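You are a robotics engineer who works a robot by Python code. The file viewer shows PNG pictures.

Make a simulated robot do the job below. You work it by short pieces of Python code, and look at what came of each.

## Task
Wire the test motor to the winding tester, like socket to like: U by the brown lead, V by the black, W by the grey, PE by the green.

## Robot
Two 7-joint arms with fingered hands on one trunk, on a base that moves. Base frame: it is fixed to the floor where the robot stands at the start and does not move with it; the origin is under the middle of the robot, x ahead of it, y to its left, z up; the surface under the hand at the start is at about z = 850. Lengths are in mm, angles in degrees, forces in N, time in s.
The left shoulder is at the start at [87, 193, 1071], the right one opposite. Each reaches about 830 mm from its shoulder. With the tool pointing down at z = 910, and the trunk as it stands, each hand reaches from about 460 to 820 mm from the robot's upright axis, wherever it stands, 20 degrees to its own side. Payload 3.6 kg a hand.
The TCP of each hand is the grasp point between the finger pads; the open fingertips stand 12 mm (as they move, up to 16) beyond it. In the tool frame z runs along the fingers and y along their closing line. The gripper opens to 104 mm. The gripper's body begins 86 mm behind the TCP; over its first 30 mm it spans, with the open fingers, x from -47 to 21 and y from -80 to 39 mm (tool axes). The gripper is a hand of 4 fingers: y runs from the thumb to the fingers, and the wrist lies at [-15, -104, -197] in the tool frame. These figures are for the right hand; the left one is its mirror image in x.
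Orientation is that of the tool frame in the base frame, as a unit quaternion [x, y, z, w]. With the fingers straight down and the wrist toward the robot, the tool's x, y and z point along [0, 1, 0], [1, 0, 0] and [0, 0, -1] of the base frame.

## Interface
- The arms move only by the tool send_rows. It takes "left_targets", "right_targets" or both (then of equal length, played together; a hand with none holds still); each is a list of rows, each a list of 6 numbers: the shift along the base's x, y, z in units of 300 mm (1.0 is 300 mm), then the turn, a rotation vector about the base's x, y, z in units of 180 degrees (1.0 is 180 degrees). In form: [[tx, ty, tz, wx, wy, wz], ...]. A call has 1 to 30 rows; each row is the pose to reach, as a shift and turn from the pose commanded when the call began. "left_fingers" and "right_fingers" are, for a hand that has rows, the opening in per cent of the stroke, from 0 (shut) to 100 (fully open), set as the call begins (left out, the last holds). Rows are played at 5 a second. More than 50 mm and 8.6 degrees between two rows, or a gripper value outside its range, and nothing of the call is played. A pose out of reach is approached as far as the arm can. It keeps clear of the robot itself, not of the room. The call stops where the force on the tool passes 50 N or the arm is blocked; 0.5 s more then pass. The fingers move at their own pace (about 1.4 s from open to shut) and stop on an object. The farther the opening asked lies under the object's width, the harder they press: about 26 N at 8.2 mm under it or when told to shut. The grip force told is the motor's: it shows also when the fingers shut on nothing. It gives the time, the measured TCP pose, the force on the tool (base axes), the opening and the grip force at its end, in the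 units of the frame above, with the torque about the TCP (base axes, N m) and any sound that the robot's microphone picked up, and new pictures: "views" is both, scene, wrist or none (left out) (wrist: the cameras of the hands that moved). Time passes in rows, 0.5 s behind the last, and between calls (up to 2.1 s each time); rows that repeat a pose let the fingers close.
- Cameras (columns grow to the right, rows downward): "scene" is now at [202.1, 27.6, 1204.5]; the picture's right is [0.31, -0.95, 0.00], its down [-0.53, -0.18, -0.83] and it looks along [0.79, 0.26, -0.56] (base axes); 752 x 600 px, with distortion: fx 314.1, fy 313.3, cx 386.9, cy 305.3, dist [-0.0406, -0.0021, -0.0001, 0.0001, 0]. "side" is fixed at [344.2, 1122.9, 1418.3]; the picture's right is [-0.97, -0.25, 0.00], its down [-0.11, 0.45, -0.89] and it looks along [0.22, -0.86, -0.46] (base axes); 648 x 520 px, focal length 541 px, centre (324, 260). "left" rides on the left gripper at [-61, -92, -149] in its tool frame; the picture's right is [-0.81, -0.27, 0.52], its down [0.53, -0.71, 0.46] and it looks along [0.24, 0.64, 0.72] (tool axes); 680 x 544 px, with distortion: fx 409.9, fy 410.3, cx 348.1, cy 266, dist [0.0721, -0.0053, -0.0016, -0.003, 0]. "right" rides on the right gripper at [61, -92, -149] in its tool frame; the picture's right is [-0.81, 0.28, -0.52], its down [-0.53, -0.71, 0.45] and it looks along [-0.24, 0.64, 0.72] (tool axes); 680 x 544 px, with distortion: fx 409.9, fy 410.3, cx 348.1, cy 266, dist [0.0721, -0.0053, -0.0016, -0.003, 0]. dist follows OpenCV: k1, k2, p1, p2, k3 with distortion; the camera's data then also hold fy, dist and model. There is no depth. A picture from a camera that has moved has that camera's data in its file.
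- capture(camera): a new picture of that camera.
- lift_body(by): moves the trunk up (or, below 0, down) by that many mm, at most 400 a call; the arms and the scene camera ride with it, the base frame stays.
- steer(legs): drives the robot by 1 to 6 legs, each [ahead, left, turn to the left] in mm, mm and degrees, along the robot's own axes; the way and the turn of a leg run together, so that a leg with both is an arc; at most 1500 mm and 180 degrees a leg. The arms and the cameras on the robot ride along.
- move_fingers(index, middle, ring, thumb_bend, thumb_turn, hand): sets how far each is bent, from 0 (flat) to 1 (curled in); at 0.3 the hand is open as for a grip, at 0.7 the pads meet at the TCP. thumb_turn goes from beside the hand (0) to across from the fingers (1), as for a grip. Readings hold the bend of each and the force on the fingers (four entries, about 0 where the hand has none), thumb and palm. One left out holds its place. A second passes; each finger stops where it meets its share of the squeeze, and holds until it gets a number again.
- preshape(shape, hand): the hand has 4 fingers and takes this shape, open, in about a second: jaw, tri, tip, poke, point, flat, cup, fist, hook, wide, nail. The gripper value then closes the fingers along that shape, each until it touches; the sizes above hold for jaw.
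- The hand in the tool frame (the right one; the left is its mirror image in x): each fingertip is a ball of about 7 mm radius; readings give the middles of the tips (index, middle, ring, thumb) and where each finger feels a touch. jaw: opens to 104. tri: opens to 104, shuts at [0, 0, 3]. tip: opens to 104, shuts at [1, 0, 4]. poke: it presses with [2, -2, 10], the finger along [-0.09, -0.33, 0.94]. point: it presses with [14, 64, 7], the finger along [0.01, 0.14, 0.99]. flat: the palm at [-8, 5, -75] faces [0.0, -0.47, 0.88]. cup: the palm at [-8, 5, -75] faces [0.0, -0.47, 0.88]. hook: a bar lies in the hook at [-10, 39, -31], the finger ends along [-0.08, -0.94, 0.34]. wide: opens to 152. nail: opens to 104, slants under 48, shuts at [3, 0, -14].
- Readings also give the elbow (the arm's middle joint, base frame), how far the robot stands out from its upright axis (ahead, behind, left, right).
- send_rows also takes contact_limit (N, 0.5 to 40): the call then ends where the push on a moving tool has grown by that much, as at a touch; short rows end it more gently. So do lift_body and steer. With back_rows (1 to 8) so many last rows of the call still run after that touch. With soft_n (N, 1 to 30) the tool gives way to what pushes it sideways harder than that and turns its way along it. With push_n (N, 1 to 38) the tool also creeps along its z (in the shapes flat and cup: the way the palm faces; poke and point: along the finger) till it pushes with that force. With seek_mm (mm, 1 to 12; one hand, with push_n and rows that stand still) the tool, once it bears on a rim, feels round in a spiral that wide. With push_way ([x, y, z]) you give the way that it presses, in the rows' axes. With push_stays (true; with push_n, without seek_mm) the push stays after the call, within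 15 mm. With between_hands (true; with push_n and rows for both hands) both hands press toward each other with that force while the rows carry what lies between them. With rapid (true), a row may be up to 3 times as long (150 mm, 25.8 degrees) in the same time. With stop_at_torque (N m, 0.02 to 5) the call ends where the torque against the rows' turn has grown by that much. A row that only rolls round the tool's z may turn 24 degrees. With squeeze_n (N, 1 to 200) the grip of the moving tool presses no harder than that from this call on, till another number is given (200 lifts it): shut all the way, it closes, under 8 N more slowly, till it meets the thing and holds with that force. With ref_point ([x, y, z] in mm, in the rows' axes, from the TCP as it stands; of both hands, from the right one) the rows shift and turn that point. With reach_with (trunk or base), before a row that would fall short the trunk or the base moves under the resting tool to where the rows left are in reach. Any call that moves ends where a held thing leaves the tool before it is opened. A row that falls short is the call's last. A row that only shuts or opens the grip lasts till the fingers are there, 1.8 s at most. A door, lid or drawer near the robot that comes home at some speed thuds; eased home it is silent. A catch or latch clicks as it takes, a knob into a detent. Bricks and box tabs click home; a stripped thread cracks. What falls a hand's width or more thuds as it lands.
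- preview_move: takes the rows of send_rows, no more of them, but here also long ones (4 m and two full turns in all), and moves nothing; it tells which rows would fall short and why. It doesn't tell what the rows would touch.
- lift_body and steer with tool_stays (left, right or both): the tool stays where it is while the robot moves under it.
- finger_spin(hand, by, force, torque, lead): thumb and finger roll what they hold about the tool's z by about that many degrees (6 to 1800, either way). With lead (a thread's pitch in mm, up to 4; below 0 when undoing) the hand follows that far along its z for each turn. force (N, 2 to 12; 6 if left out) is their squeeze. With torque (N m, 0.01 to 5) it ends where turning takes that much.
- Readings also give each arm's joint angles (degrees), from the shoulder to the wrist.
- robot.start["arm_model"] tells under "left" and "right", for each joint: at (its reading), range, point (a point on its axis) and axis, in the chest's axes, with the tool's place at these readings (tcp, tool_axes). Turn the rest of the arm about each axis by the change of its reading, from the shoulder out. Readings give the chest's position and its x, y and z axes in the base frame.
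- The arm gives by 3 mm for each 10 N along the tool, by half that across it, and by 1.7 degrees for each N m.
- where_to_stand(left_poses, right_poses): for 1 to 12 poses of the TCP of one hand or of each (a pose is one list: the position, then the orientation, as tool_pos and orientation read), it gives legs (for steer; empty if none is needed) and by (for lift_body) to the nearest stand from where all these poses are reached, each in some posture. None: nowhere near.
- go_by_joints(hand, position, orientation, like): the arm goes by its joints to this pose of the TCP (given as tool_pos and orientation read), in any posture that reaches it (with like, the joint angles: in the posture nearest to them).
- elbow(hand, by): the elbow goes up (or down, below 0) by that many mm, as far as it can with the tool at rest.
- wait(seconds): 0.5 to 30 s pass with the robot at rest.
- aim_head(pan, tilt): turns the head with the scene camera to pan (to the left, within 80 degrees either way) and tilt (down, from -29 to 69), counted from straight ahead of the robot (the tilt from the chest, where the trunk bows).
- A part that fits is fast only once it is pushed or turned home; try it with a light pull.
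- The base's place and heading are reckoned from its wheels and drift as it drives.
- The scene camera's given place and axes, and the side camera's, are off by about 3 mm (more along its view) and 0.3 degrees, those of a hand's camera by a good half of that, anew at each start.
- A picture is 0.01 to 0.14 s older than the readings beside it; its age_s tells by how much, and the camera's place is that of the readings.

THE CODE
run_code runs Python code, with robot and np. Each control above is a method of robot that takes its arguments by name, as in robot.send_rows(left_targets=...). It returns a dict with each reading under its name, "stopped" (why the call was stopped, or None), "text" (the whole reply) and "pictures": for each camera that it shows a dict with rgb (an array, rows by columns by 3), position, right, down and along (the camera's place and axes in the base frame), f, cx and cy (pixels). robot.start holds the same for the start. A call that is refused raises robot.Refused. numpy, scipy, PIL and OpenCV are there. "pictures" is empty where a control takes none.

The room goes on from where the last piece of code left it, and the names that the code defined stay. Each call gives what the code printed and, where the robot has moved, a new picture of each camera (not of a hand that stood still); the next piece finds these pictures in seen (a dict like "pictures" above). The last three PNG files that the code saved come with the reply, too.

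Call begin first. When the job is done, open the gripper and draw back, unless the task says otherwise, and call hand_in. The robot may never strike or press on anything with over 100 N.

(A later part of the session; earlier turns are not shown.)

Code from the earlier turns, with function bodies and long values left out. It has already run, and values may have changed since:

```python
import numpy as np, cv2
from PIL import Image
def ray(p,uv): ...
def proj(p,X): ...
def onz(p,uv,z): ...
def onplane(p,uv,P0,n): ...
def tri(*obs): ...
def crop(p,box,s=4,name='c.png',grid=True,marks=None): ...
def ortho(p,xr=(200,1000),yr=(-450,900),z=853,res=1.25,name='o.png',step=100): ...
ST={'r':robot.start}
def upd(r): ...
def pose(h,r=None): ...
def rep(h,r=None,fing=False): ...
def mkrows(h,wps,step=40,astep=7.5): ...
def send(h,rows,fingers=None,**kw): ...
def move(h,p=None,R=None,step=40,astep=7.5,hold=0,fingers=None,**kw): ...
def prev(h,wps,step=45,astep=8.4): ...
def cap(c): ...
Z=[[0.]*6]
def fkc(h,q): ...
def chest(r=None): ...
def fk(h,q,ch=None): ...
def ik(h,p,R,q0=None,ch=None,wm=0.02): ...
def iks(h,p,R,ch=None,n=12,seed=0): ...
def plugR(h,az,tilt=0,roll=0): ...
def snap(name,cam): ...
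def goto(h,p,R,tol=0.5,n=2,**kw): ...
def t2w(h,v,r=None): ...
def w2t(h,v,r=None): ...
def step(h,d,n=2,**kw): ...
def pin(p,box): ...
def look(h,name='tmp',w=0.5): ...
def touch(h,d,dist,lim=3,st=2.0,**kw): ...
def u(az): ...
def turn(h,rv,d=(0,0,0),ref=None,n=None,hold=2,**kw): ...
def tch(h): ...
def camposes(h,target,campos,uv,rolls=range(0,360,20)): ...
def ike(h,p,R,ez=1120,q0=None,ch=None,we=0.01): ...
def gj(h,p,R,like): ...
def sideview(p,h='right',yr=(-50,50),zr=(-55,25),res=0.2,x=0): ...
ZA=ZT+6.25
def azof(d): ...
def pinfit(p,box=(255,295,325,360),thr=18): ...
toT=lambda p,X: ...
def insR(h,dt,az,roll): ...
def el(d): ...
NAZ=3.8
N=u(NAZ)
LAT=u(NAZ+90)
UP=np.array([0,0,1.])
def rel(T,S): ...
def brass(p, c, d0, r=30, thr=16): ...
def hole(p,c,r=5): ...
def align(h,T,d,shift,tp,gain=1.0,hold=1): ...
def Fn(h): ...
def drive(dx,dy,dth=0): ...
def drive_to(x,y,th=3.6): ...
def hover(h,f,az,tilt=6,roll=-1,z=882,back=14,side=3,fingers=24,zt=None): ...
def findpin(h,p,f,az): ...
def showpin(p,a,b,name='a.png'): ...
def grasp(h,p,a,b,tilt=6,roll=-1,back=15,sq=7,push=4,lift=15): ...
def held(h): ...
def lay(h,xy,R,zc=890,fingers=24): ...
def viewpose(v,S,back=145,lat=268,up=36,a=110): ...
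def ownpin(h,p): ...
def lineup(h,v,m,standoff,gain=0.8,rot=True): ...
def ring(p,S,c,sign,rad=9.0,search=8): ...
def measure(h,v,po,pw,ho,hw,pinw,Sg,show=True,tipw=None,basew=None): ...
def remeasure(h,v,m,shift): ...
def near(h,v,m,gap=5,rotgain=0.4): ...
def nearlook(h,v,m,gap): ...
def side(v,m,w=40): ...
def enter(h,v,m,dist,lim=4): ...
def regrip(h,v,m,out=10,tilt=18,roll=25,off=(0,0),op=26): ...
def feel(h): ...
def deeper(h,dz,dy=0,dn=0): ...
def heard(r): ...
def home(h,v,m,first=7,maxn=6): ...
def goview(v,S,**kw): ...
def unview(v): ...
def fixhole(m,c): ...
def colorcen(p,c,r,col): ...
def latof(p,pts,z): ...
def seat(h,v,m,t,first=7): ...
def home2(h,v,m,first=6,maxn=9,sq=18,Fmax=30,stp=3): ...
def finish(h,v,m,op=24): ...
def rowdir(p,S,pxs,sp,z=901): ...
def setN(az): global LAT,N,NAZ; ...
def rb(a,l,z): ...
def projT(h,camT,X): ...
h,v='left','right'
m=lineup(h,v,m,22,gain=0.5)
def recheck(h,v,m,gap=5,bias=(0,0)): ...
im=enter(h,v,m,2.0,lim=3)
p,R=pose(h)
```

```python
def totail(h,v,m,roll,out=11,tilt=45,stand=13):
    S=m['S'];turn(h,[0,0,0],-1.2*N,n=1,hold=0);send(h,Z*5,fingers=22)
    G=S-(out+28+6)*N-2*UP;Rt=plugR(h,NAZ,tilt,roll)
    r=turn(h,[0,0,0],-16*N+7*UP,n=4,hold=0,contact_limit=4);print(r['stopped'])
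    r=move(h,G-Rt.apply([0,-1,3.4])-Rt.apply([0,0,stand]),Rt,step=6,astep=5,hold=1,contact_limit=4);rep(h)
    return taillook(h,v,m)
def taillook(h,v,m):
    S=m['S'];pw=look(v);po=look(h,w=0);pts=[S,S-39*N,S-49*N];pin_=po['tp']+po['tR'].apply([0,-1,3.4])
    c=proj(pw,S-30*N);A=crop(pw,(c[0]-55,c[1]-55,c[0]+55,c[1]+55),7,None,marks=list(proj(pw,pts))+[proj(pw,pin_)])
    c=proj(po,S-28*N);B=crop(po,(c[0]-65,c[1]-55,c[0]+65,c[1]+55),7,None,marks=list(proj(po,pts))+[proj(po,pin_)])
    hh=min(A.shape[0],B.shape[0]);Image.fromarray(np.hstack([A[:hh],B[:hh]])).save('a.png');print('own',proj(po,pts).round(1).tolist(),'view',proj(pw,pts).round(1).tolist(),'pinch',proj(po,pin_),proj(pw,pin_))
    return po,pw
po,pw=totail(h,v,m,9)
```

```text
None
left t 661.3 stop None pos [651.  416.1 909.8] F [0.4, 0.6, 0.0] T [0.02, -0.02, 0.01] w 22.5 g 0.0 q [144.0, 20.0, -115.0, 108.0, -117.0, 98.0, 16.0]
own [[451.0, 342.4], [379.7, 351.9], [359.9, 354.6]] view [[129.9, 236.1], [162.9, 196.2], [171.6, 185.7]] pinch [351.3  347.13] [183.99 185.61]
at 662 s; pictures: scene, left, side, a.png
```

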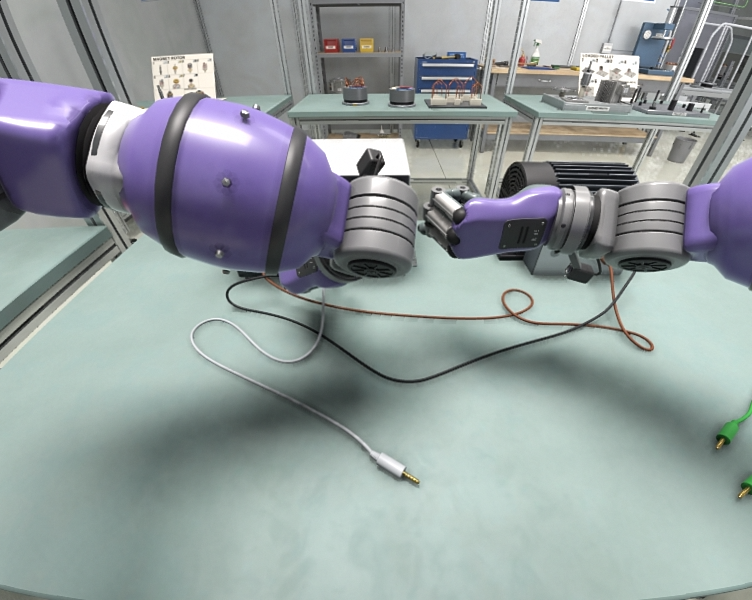

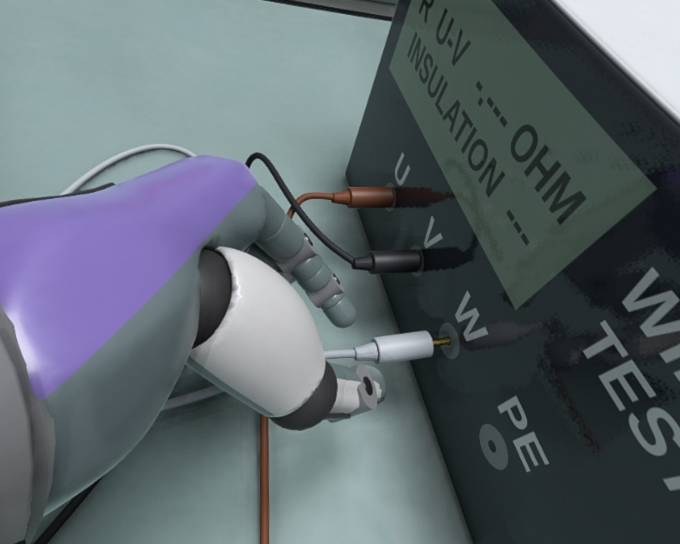

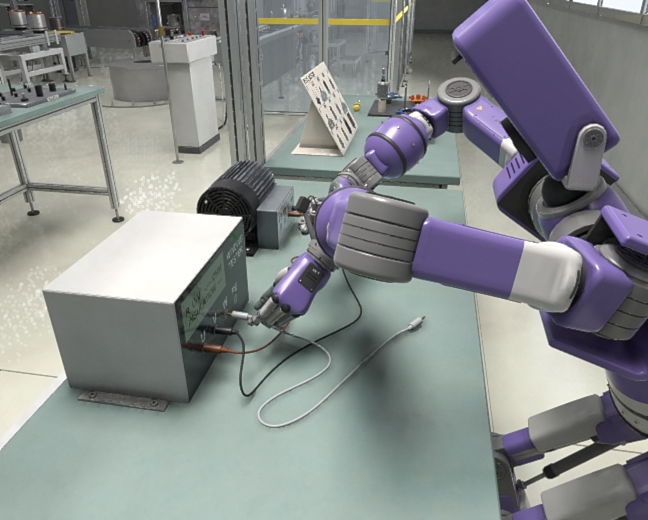

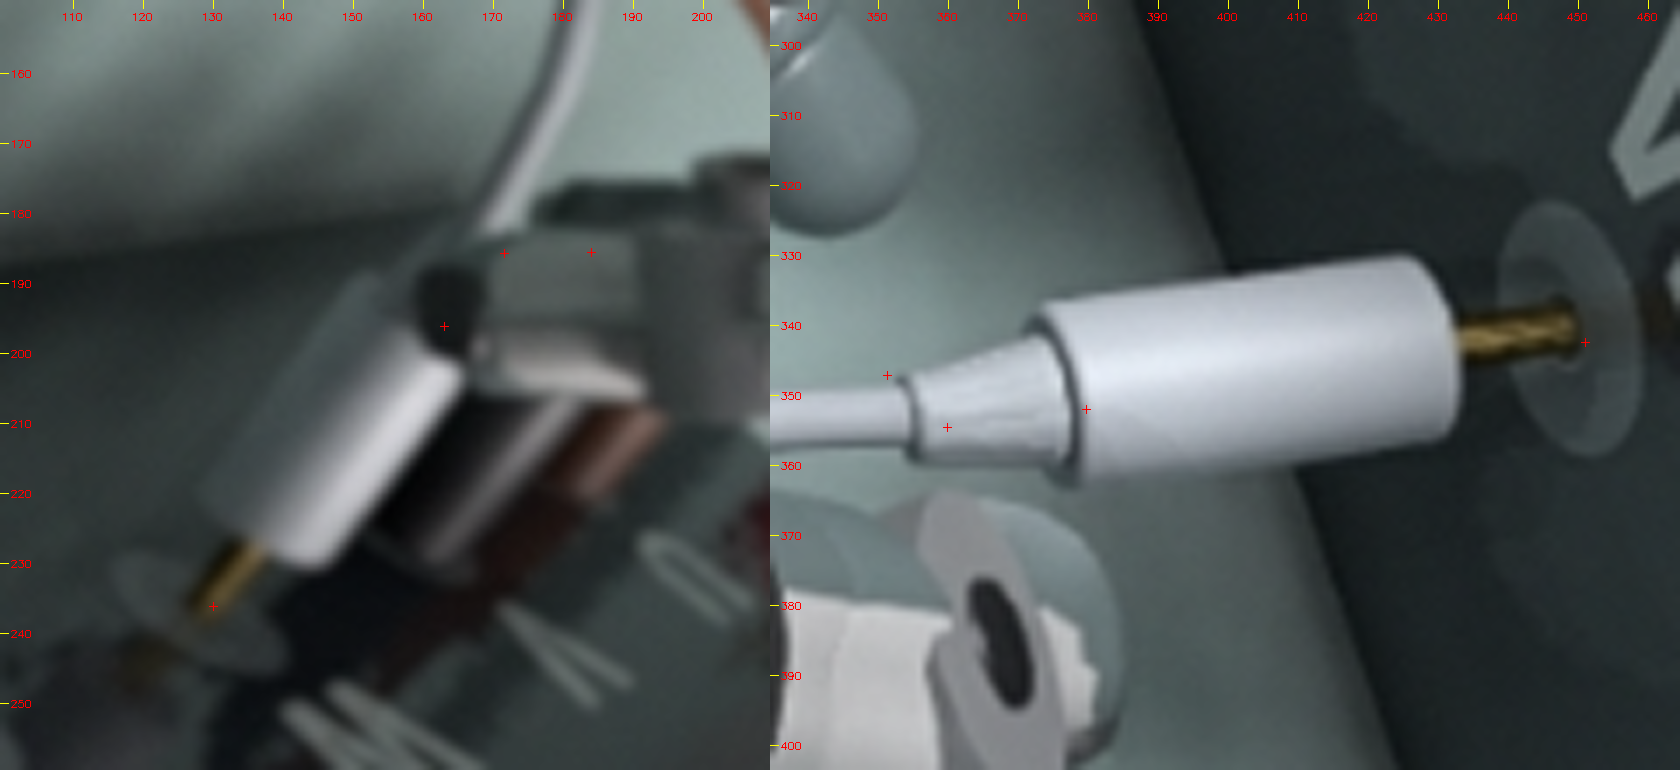

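```python
def gotail(h,v,m,po,pw,bo,bw,to,tw,fr=0.6,extra=2.0):
    S=m['S'];Br,e1=tri((po,bo),(pw,bw));Te,e2=tri((po,to),(pw,tw));print(rel(S,Br),e1[0],rel(S,Te),e2[0])
    G2=Br+fr*(Te-Br);d=G2-(po['tp']+po['tR'].apply([0,-0.5,3.4-extra]));print(po['tR'].inv().apply(d))
    r=turn(h,[0,0,0],d,n=5,hold=2,contact_limit=4);rep(h)
    po,pw=taillook(h,v,m);print('tail target own',proj(po,G2),'view',proj(pw,G2),'in tool',toT(po,G2));return G2
G2=gotail(h,v,m,po,pw,(376,350.5),(158.5,196.5),(354.5,353.7),(166.5,185.5))
```

```text
[-37.68   1.89  -2.92] 1.5578428182883288 [-48.14   1.89  -3.43] 1.9397245379223147
[-1.08  1.02 15.6 ]
left t 663.4 stop None pos [661.9 415.7 898.3] F [0.1, -0.4, 0.1] T [-0.01, 0.03, 0.01] w 22.5 g 0.1 q [142.0, 19.0, -115.0, 105.0, -118.0, 97.0, 14.0]
own [[440.3, 333.0], [364.0, 342.4], [342.7, 345.2]] view [[129.9, 236.1], [162.9, 196.2], [171.6, 185.7]] pinch [351.3  347.13] [161.48 186.64]
tail target own [350.66 343.03] view [164.39 187.6 ] in tool [-0.94  0.08  1.95]
at 664 s; pictures: scene, left, side, a.png
```

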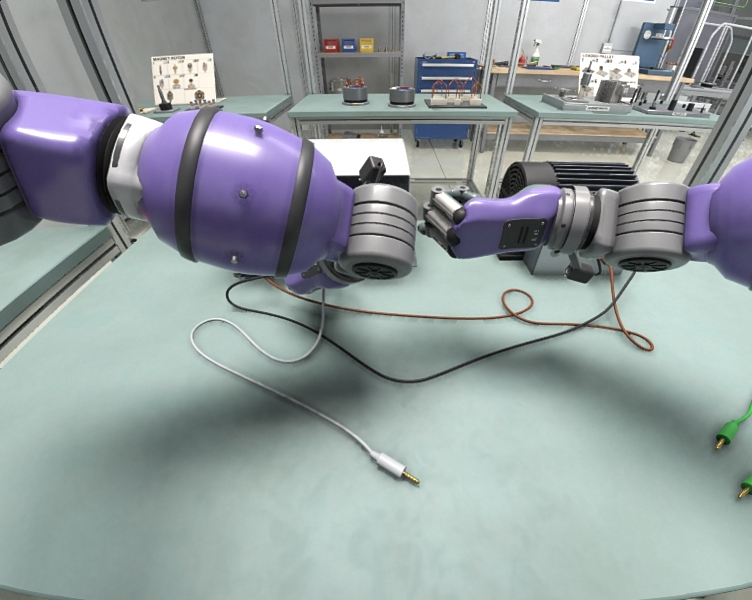

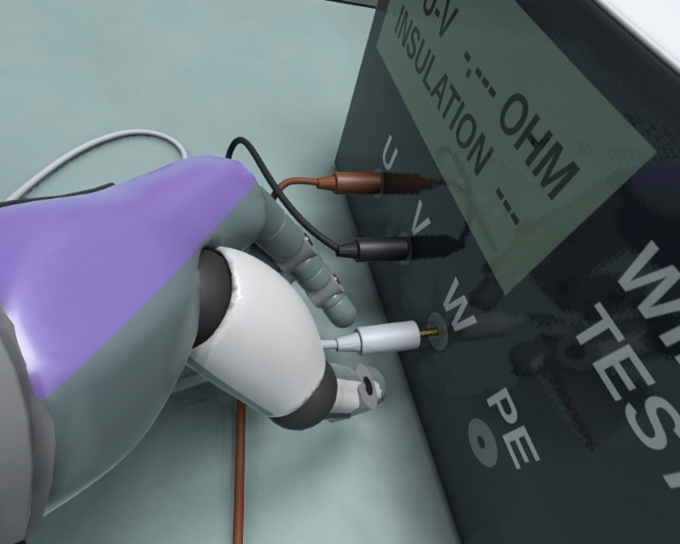

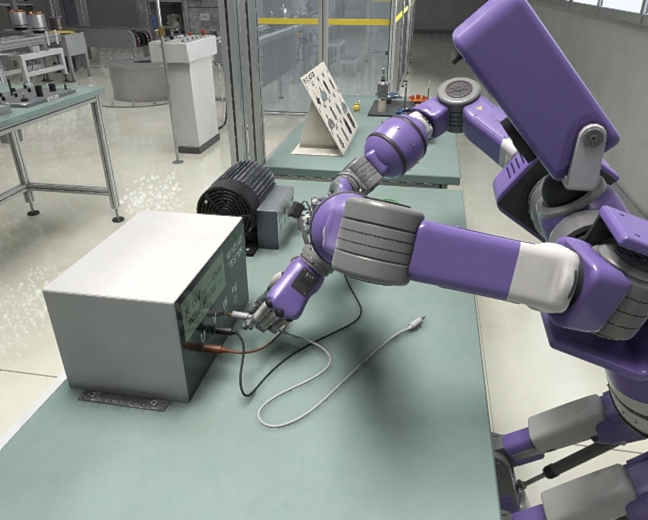

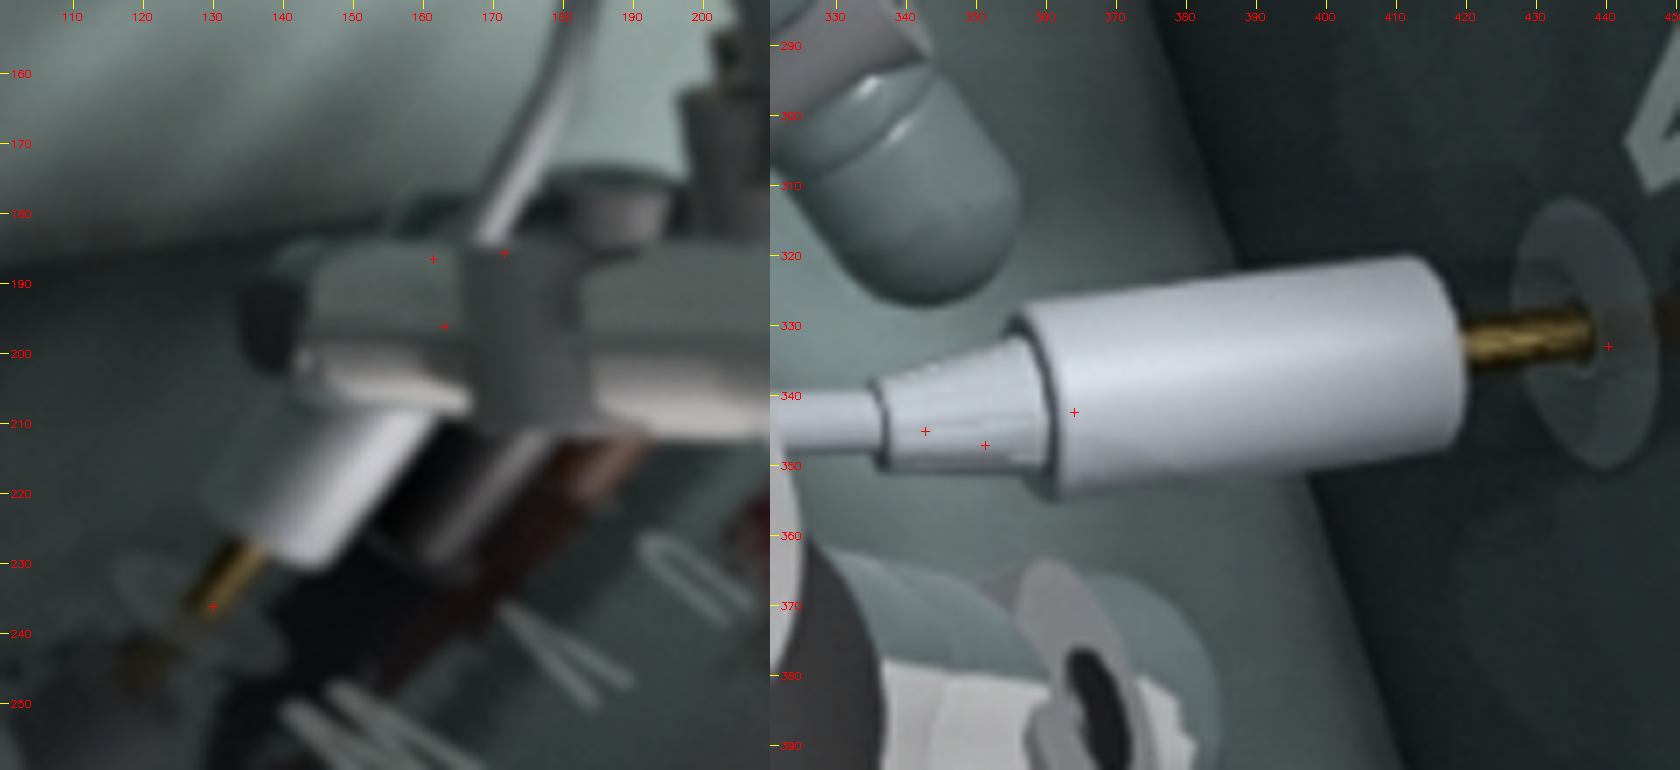

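```python
R=pose(h)[1];turn(h,[0,0,0],R.apply([0,0,-2.0])-0.5*N,n=1,hold=1);t=feel(h);po,pw=taillook(h,v,m)
```

```text
left t 669.0 stop None pos [660.6 415.6 898.8] F [-1.7, 1.0, 0.2] T [0.01, 0.01, 0.01] w 5.4 g 4.9 q [143.0, 20.0, -115.0, 105.0, -118.0, 97.0, 15.0]
touch [[-4.066666666666667, 6.266666666666667, 6.1000000000000005], [-1.5666666666666667, -5.033333333333333, 3.3666666666666667]] [-1.3, 9.7, 3.9] [-0.4, -9.9, 2.9] [4.7, 0.0, 0.1, 0.0, 4.5, 0.0]
own [[442.7, 332.9], [367.1, 342.6], [346.0, 345.4]] view [[129.7, 236.1], [162.7, 196.3], [171.3, 185.7]] pinch [351.3  347.13] [163.82 185.71]
at 670 s; pictures: scene, left, side, a.png
```

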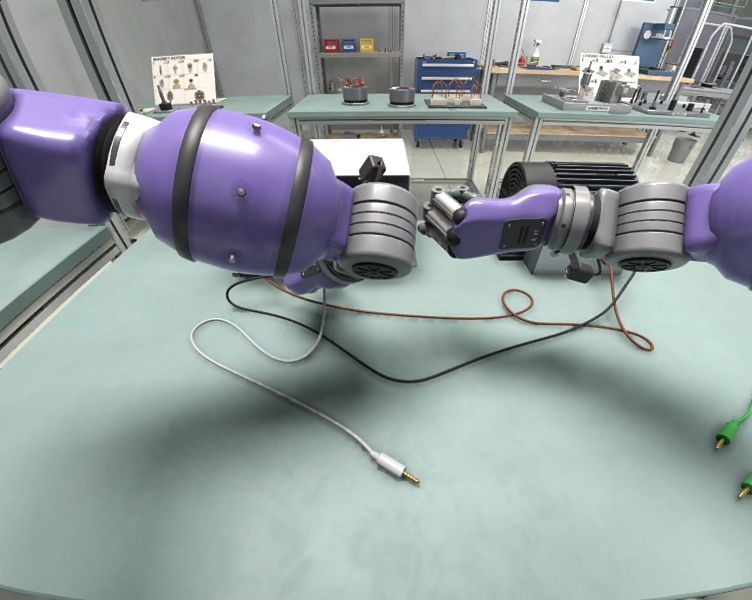

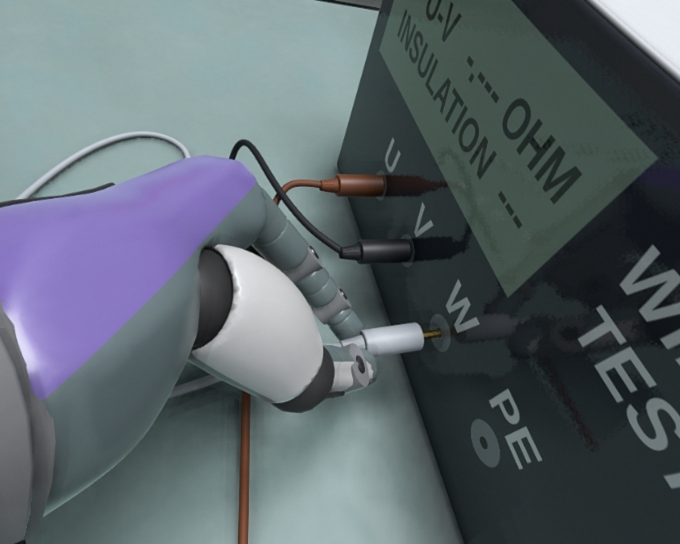

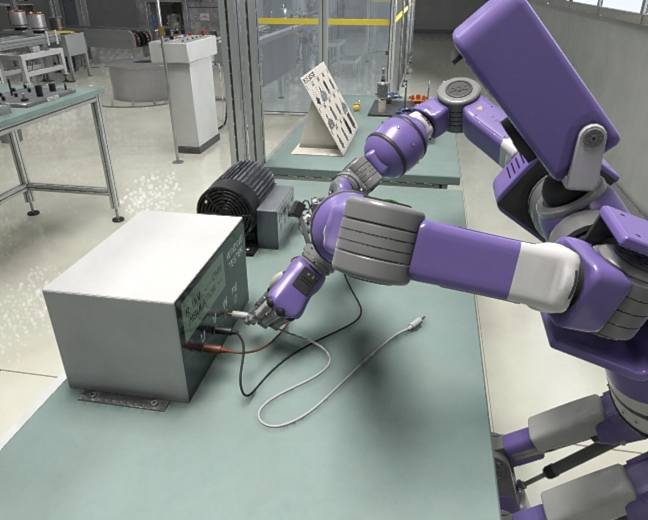

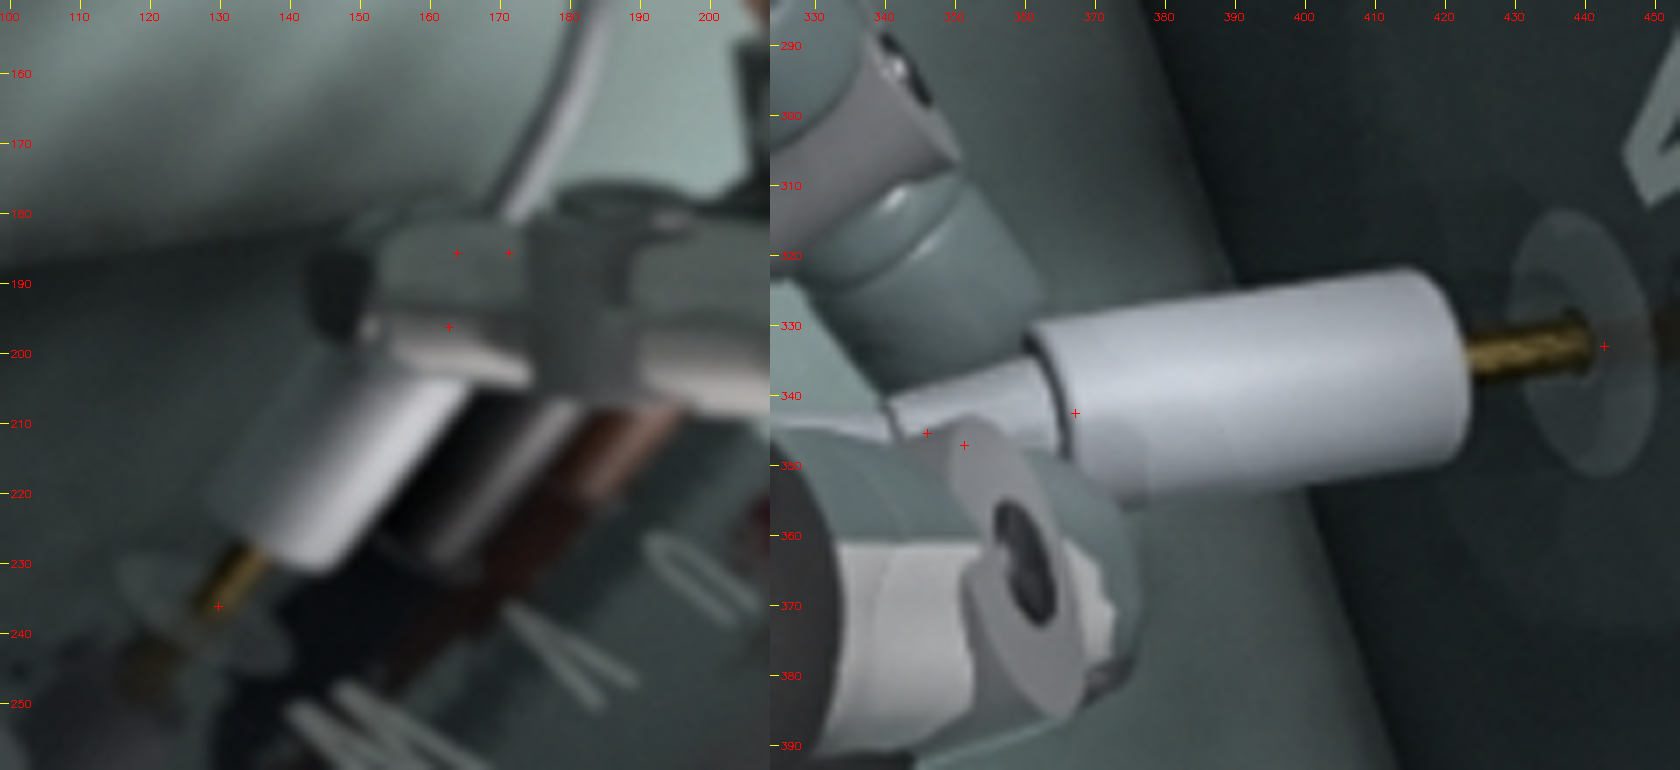

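```python
turn(h,[0,0,0],1.2*UP+1.0*N+0.5*LAT,n=1,hold=1)
sn=home2(h,v,m);print(sn)
```

```text
left t 671.8 stop None pos [659.8 416.7 901.7] F [-2.7, 1.0, -0.2] T [0.01, 0.03, 0.04] w 3.5 g 17.7 q [144.0, 19.0, -116.0, 105.0, -117.0, 96.0, 15.0]
[[-1.6, 5.0, 4.7], None, None, [-1.5, -3.9, 3.0]]
None [ 5.7   0.75 -0.7 ] F [-5.41 -0.04 -0.3 ] g 18.3 [[-2.0, 4.7, 4.8], [-1.7, -4.3, 1.8]] []
None [ 6.68  0.45 -1.6 ] F [-11.29   0.89  -0.27] g 18.5 [[-2.3, 5.7, 4.6], [-1.4, -3.8, 1.4]] []
None [7.58 0.46 0.  ] F [-14.4    1.23  -0.33] g 18.1 [[-2.4, 5.1, 5.4], [0.0, -3.6, 1.6]] []
None [ 9.01  0.72 -0.5 ] F [-17.47   0.43  -0.51] g 17.5 [[-3.2, 5.1, 5.0], [-0.6, -4.1, 1.6]] []
None [13.94 -0.26 -1.3 ] F [-17.22   0.32  -0.15] g 18.2 [[-3.1, 5.8, 4.9], [-0.4, -4.0, 1.6]] ['heard: snap']
True
at 680 s; pictures: scene, left, side, b.png
```

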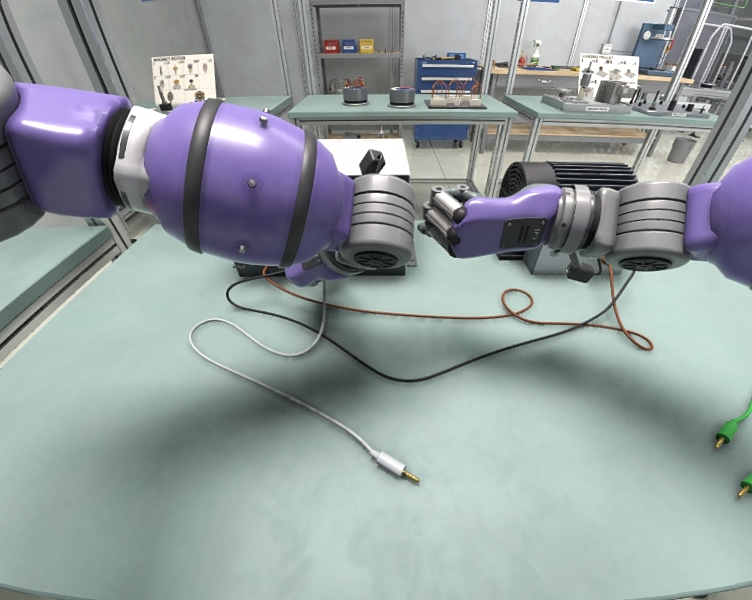

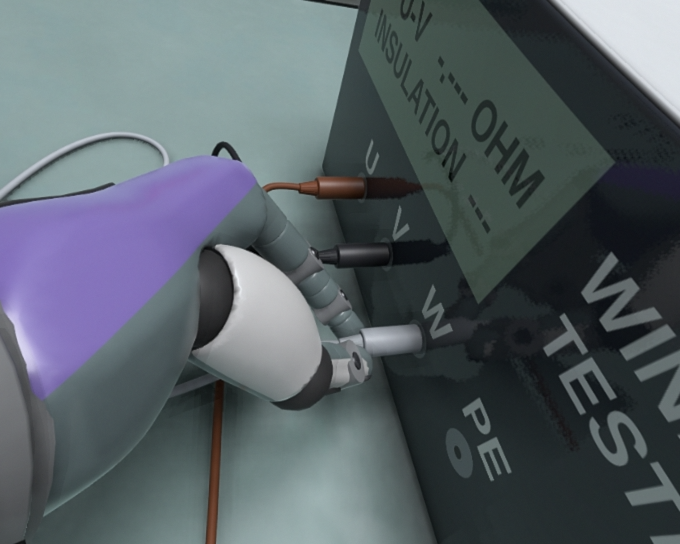

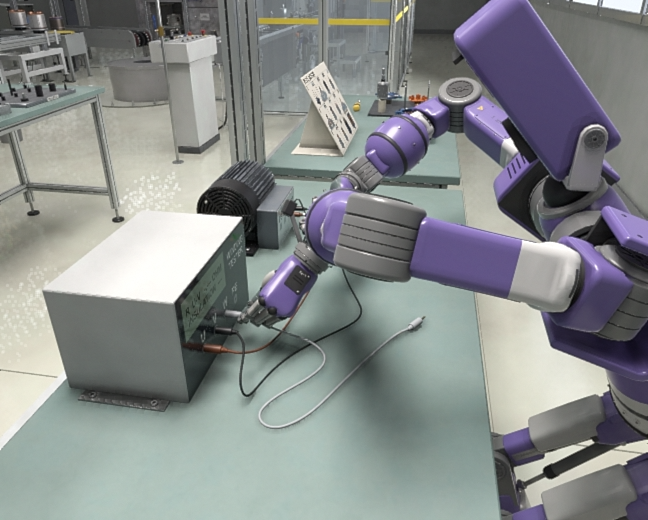

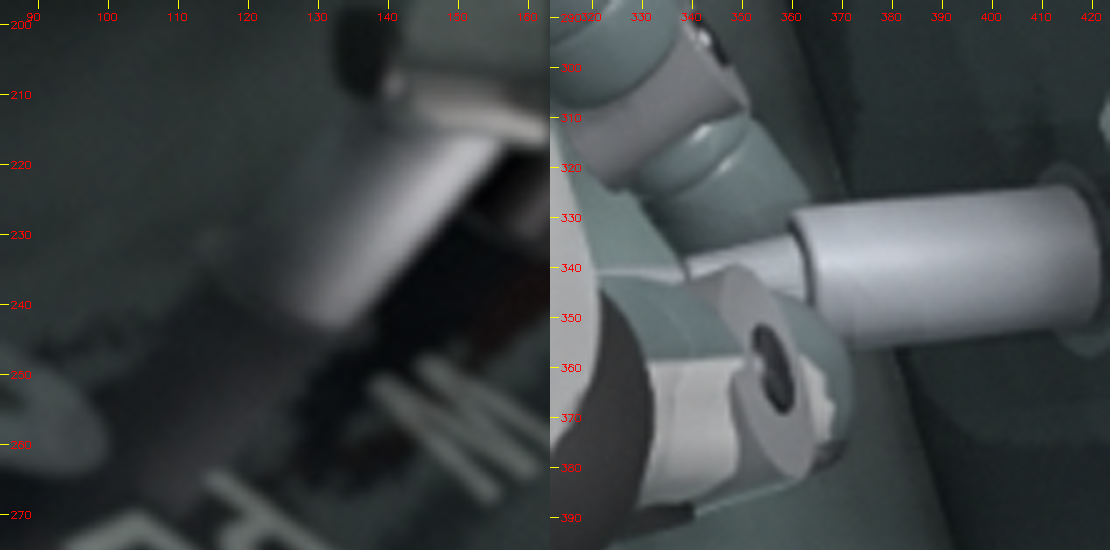

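```python
finish(h,v,m,op=22)
```

```text
pull 2.4 []
left t 687.5 stop None pos [652.2 419.  964.7] F [0.2, 0.3, 0.2] T [0.0, 0.01, 0.03] w 24.8 g 0.0 q [150.0, 22.0, -111.0, 107.0, -112.0, 100.0, 10.0]
at 688 s; pictures: scene, left, side, a.png
```

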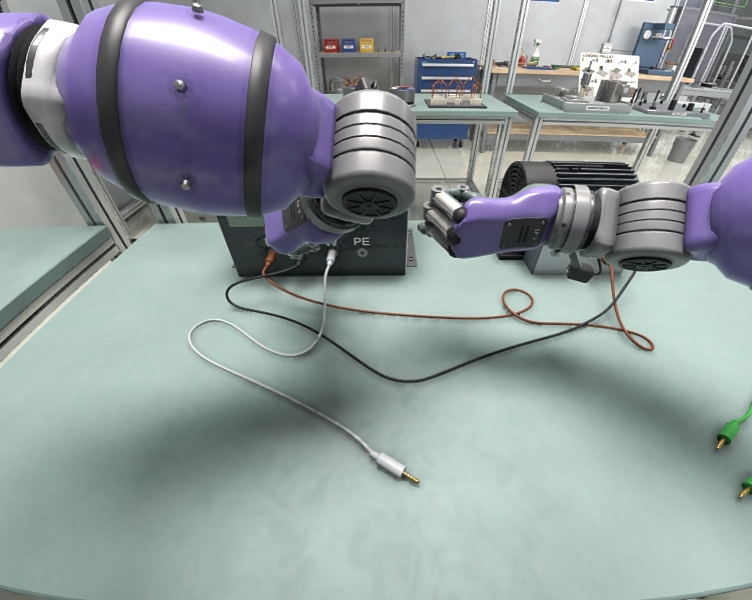

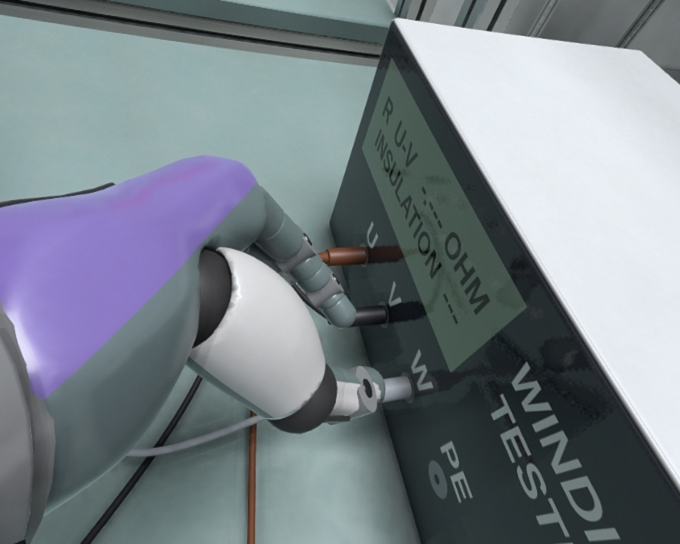

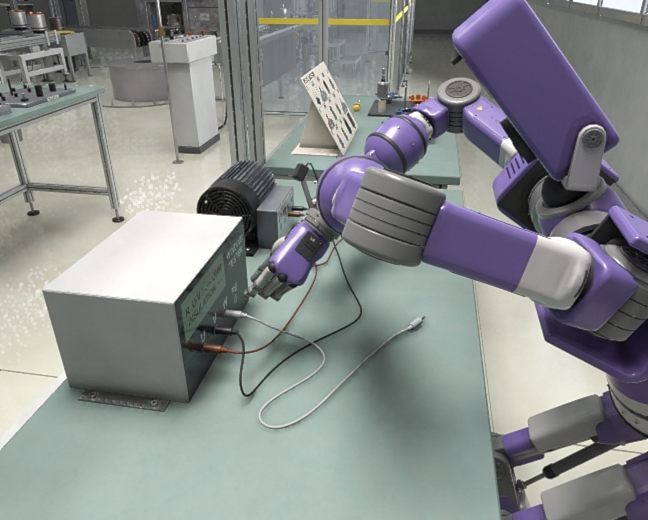

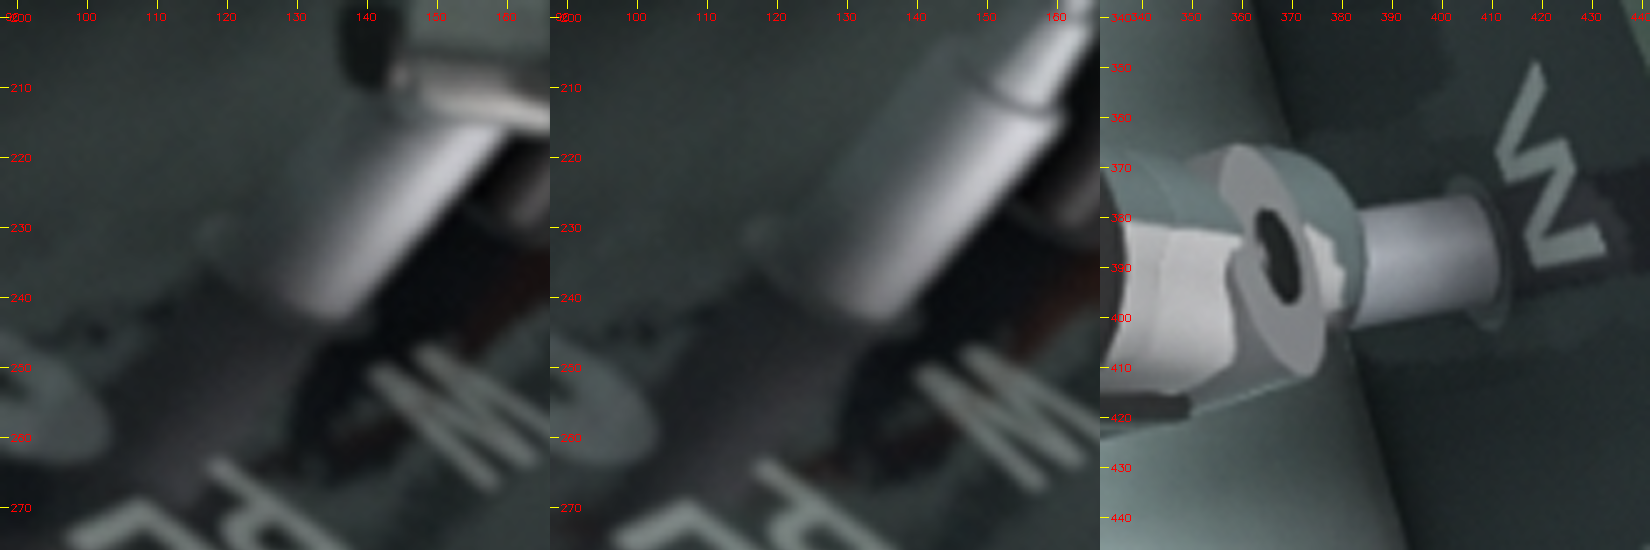

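```python
unview('right')
r=move('right',pose('right')[0]-30*N-90*LAT,None);rep('right');print(r['right_elbow'])
r=turn(h,[0,0,0],-80*N+10*LAT+35*UP,hold=0);rep(h)
r=drive_to(-90,150,4.9)
sc=snap('sc','scene');ortho(sc,xr=(250,850),yr=(-450,750),res=1.0)
```

```text
right t 690.3 stop None pos [ 565.6  117.4 1157.9] F [-0.5, -0.5, -0.2] T [-0.02, -0.06, 0.01] w 0.0 g 0.1 q [38.0, 113.0, 2.0, 114.0, 25.0, 51.0, -13.0]
[220.4, -200.4, 1189.8]
right t 691.3 stop None pos [ 547.1   24.2 1157.9] F [1.1, 0.1, 0.0] T [0.0, -0.04, 0.01] w 0.0 g 0.0 q [58.0, 113.0, -22.0, 105.0, 20.0, 68.0, -10.0]
[178.9, -212.5, 1177.0]
left t 692.3 stop None pos [572.3 419.9 999.7] F [-0.6, 0.3, -0.8] T [0.0, 0.01, 0.01] w 24.8 g 0.1 q [156.0, 26.0, -107.0, 124.0, -103.0, 108.0, 18.0]
drive None [-87.6, 148.6, 5.4]
at 694 s; pictures: scene, right, left, side, o.png
```

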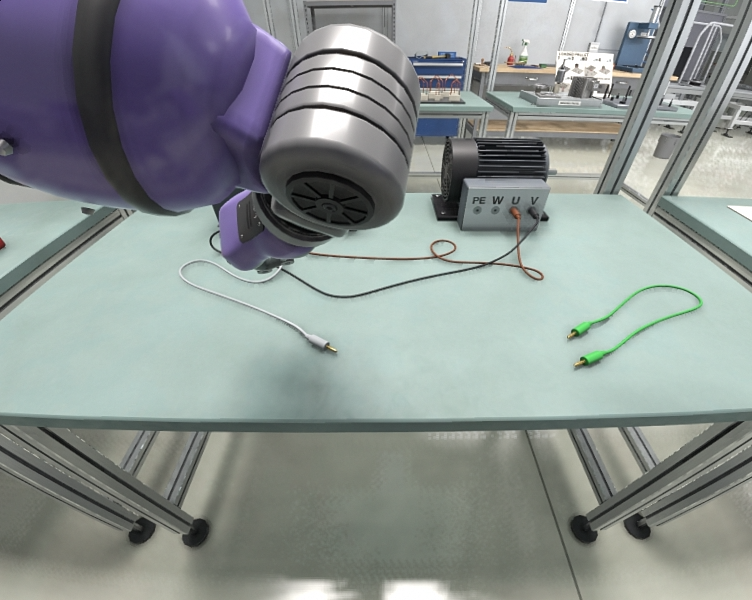

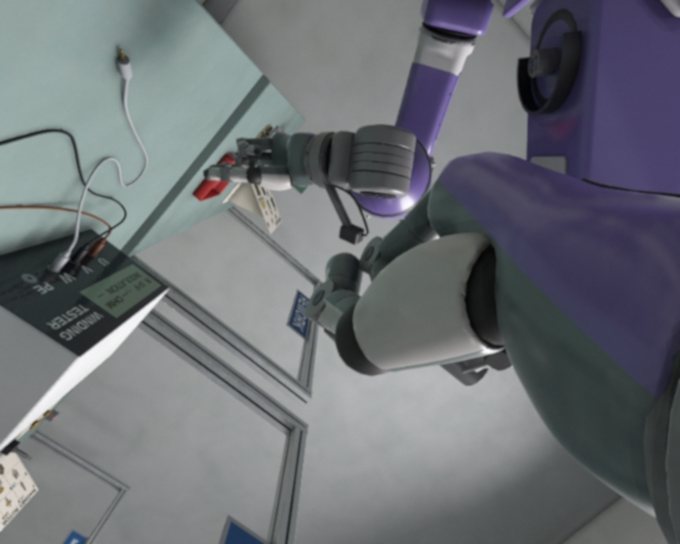

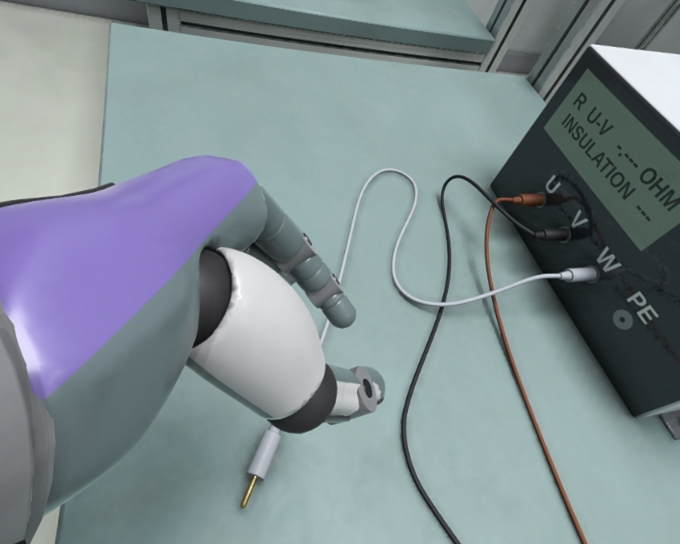

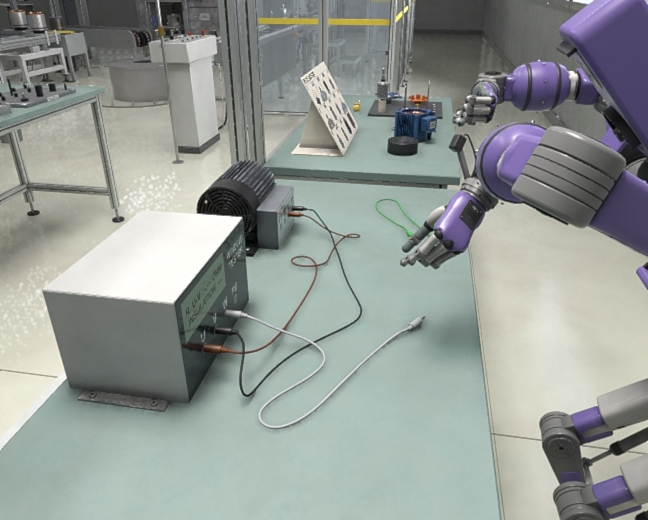

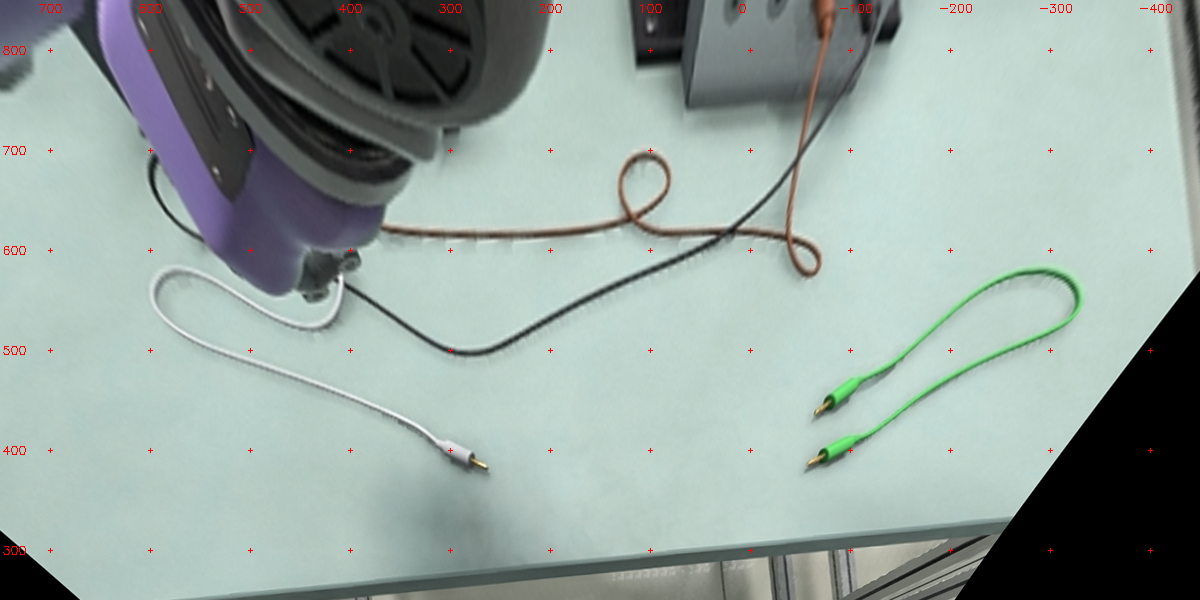

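```python
pl=look(h);a,b=brass(pl,(248,492),[-0.4,1],r=26);t=onz(pl,a,ZA);f=onz(pl,b,ZA);az=azof(t-f);print(t,f,az,np.linalg.norm(t-f))
r=move(h,[415,300,990],plugR(h,-50,7,5),fingers=24);rep(h)
p=hover(h,f,az,tilt=7,roll=0,zt=950)
a,b=findpin(h,p,f,az);showpin(p,a,b);t=onz(p,a,ZA);f=onz(p,b,ZA);print(t,f,azof(t-f),np.linalg.norm(t-f),ST['r']['left_elbow'])
```

```text
[377.96 266.36 856.75] [385.66 282.32 856.75] -115.74168914873249 17.72393342085398
left t 697.1 stop None pos [415.  298.4 989.9] F [0.0, 0.1, -0.3] T [0.02, 0.0, 0.02] w 26.3 g 0.1 q [154.0, 36.0, -101.0, 114.0, -98.0, 92.0, -68.0]
left t 701.0 stop None pos [393.3 297.5 880. ] F [0.9, -0.4, -0.3] T [0.04, 0.01, 0.02] w 26.3 g 0.1 q [134.0, 57.0, -99.0, 123.0, -105.0, 53.0, -136.0]
[377.37 266.1  856.75] [385.09 282.   856.75] -115.88977222767241 17.68021465395977 [147.2, 612.7, 1091.6]
at 701 s; pictures: scene, left, side, a.png
```

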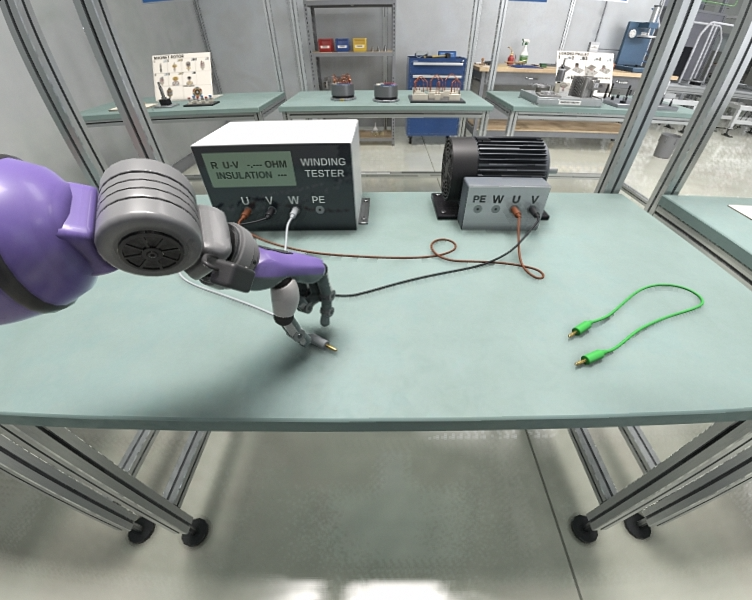

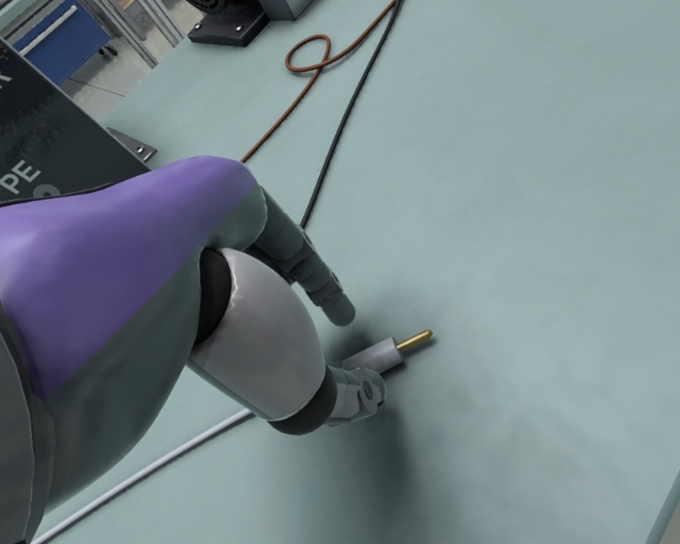

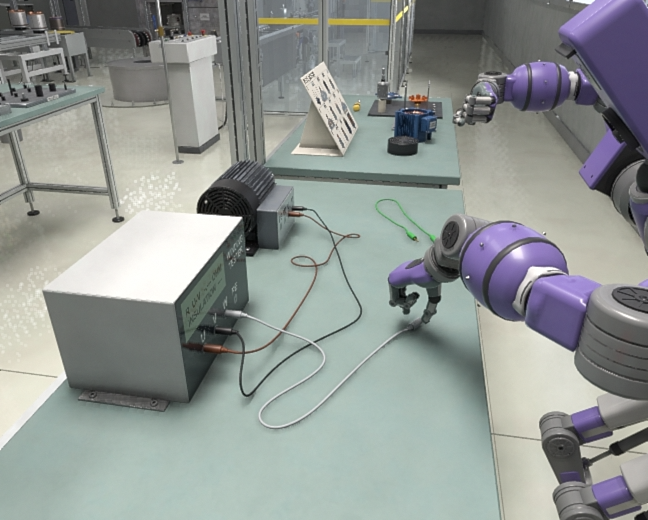

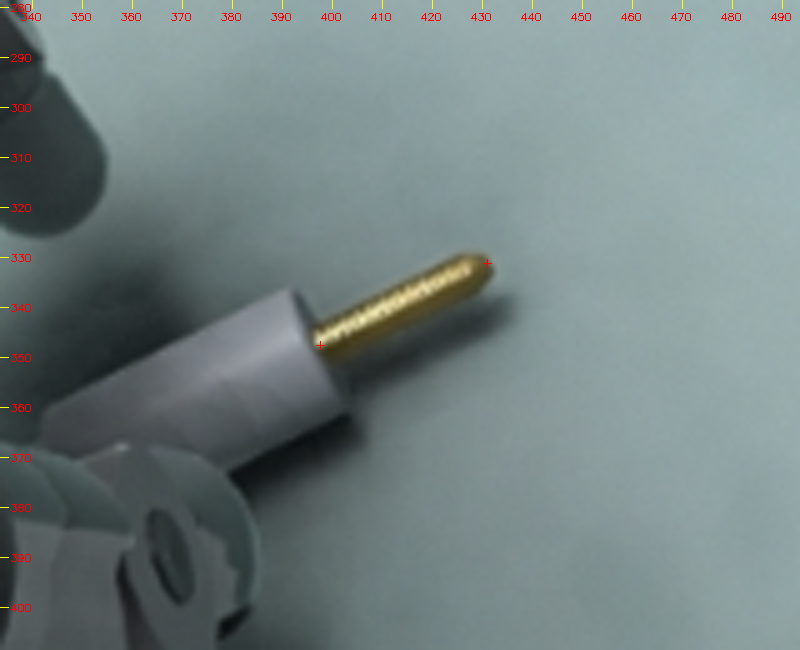

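```python
p=grasp(h,p,a,b,roll=0,tilt=7)
a,b=ownpin(h,p);showpin(p,a,b);print(a,b,held(h),ST['r']['left_elbow'])
```

```text
plug [377.37 266.1  856.75] [385.09 282.   856.75] -115.9 17.7
corr [-0.33 -0.8   0.  ] [ 0.22 -0.04 -0.28]
left t 705.3 stop stopped in row 9 (left hand): the force on the tool changed by as much as was asked; the commanded pose now lies on the row's line, as far along as the tool got pos [392.1 295.7 861.4] F [-0.2, 0.3, 1.2] T [0.01, -0.01, 0.01] w 26.3 g 0.0 q [132.0, 57.0, -100.0, 124.0, -109.0, 52.0, -135.0]
[[-3.0, 21.0, 11.7], None, None, None]
left t 708.4 stop None pos [392.1 295.7 861.1] F [0.2, 0.6, 3.7] T [-0.03, 0.01, 0.0] w 9.7 g 7.5 q [132.0, 57.0, -100.0, 124.0, -109.0, 52.0, -135.0]
[[-1.9, 8.1, 6.2], None, None, [1.3, -8.3, 4.9]] [8.2, 0.0, 0.0, 0.0, 7.9, 0.0]
None
left t 710.7 stop None pos [389.9 295.6 874.3] F [-1.0, 0.2, 0.3] T [-0.01, 0.01, 0.03] w 9.7 g 7.2 q [133.0, 57.0, -99.0, 124.0, -107.0, 53.0, -135.0]
   tips [[-0.9, 10.7, 4.1], [8.6, -2.8, -58.3], [24.6, -4.1, -66.2], [0.8, -12.4, 2.6]] ff [6.1, 0.0, 0.0, 0.0, 6.2, 0.1] bend [0.67, 1.0, 1.0, 0.66, 1.0]
[[-1.5, 6.4, 4.5], None, None, [-0.1, -5.9, 3.4]]
[417.23 315.34] [381.72 332.84] True [149.5, 609.6, 1086.3]
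at 711 s; pictures: scene, left, side, a.png
```

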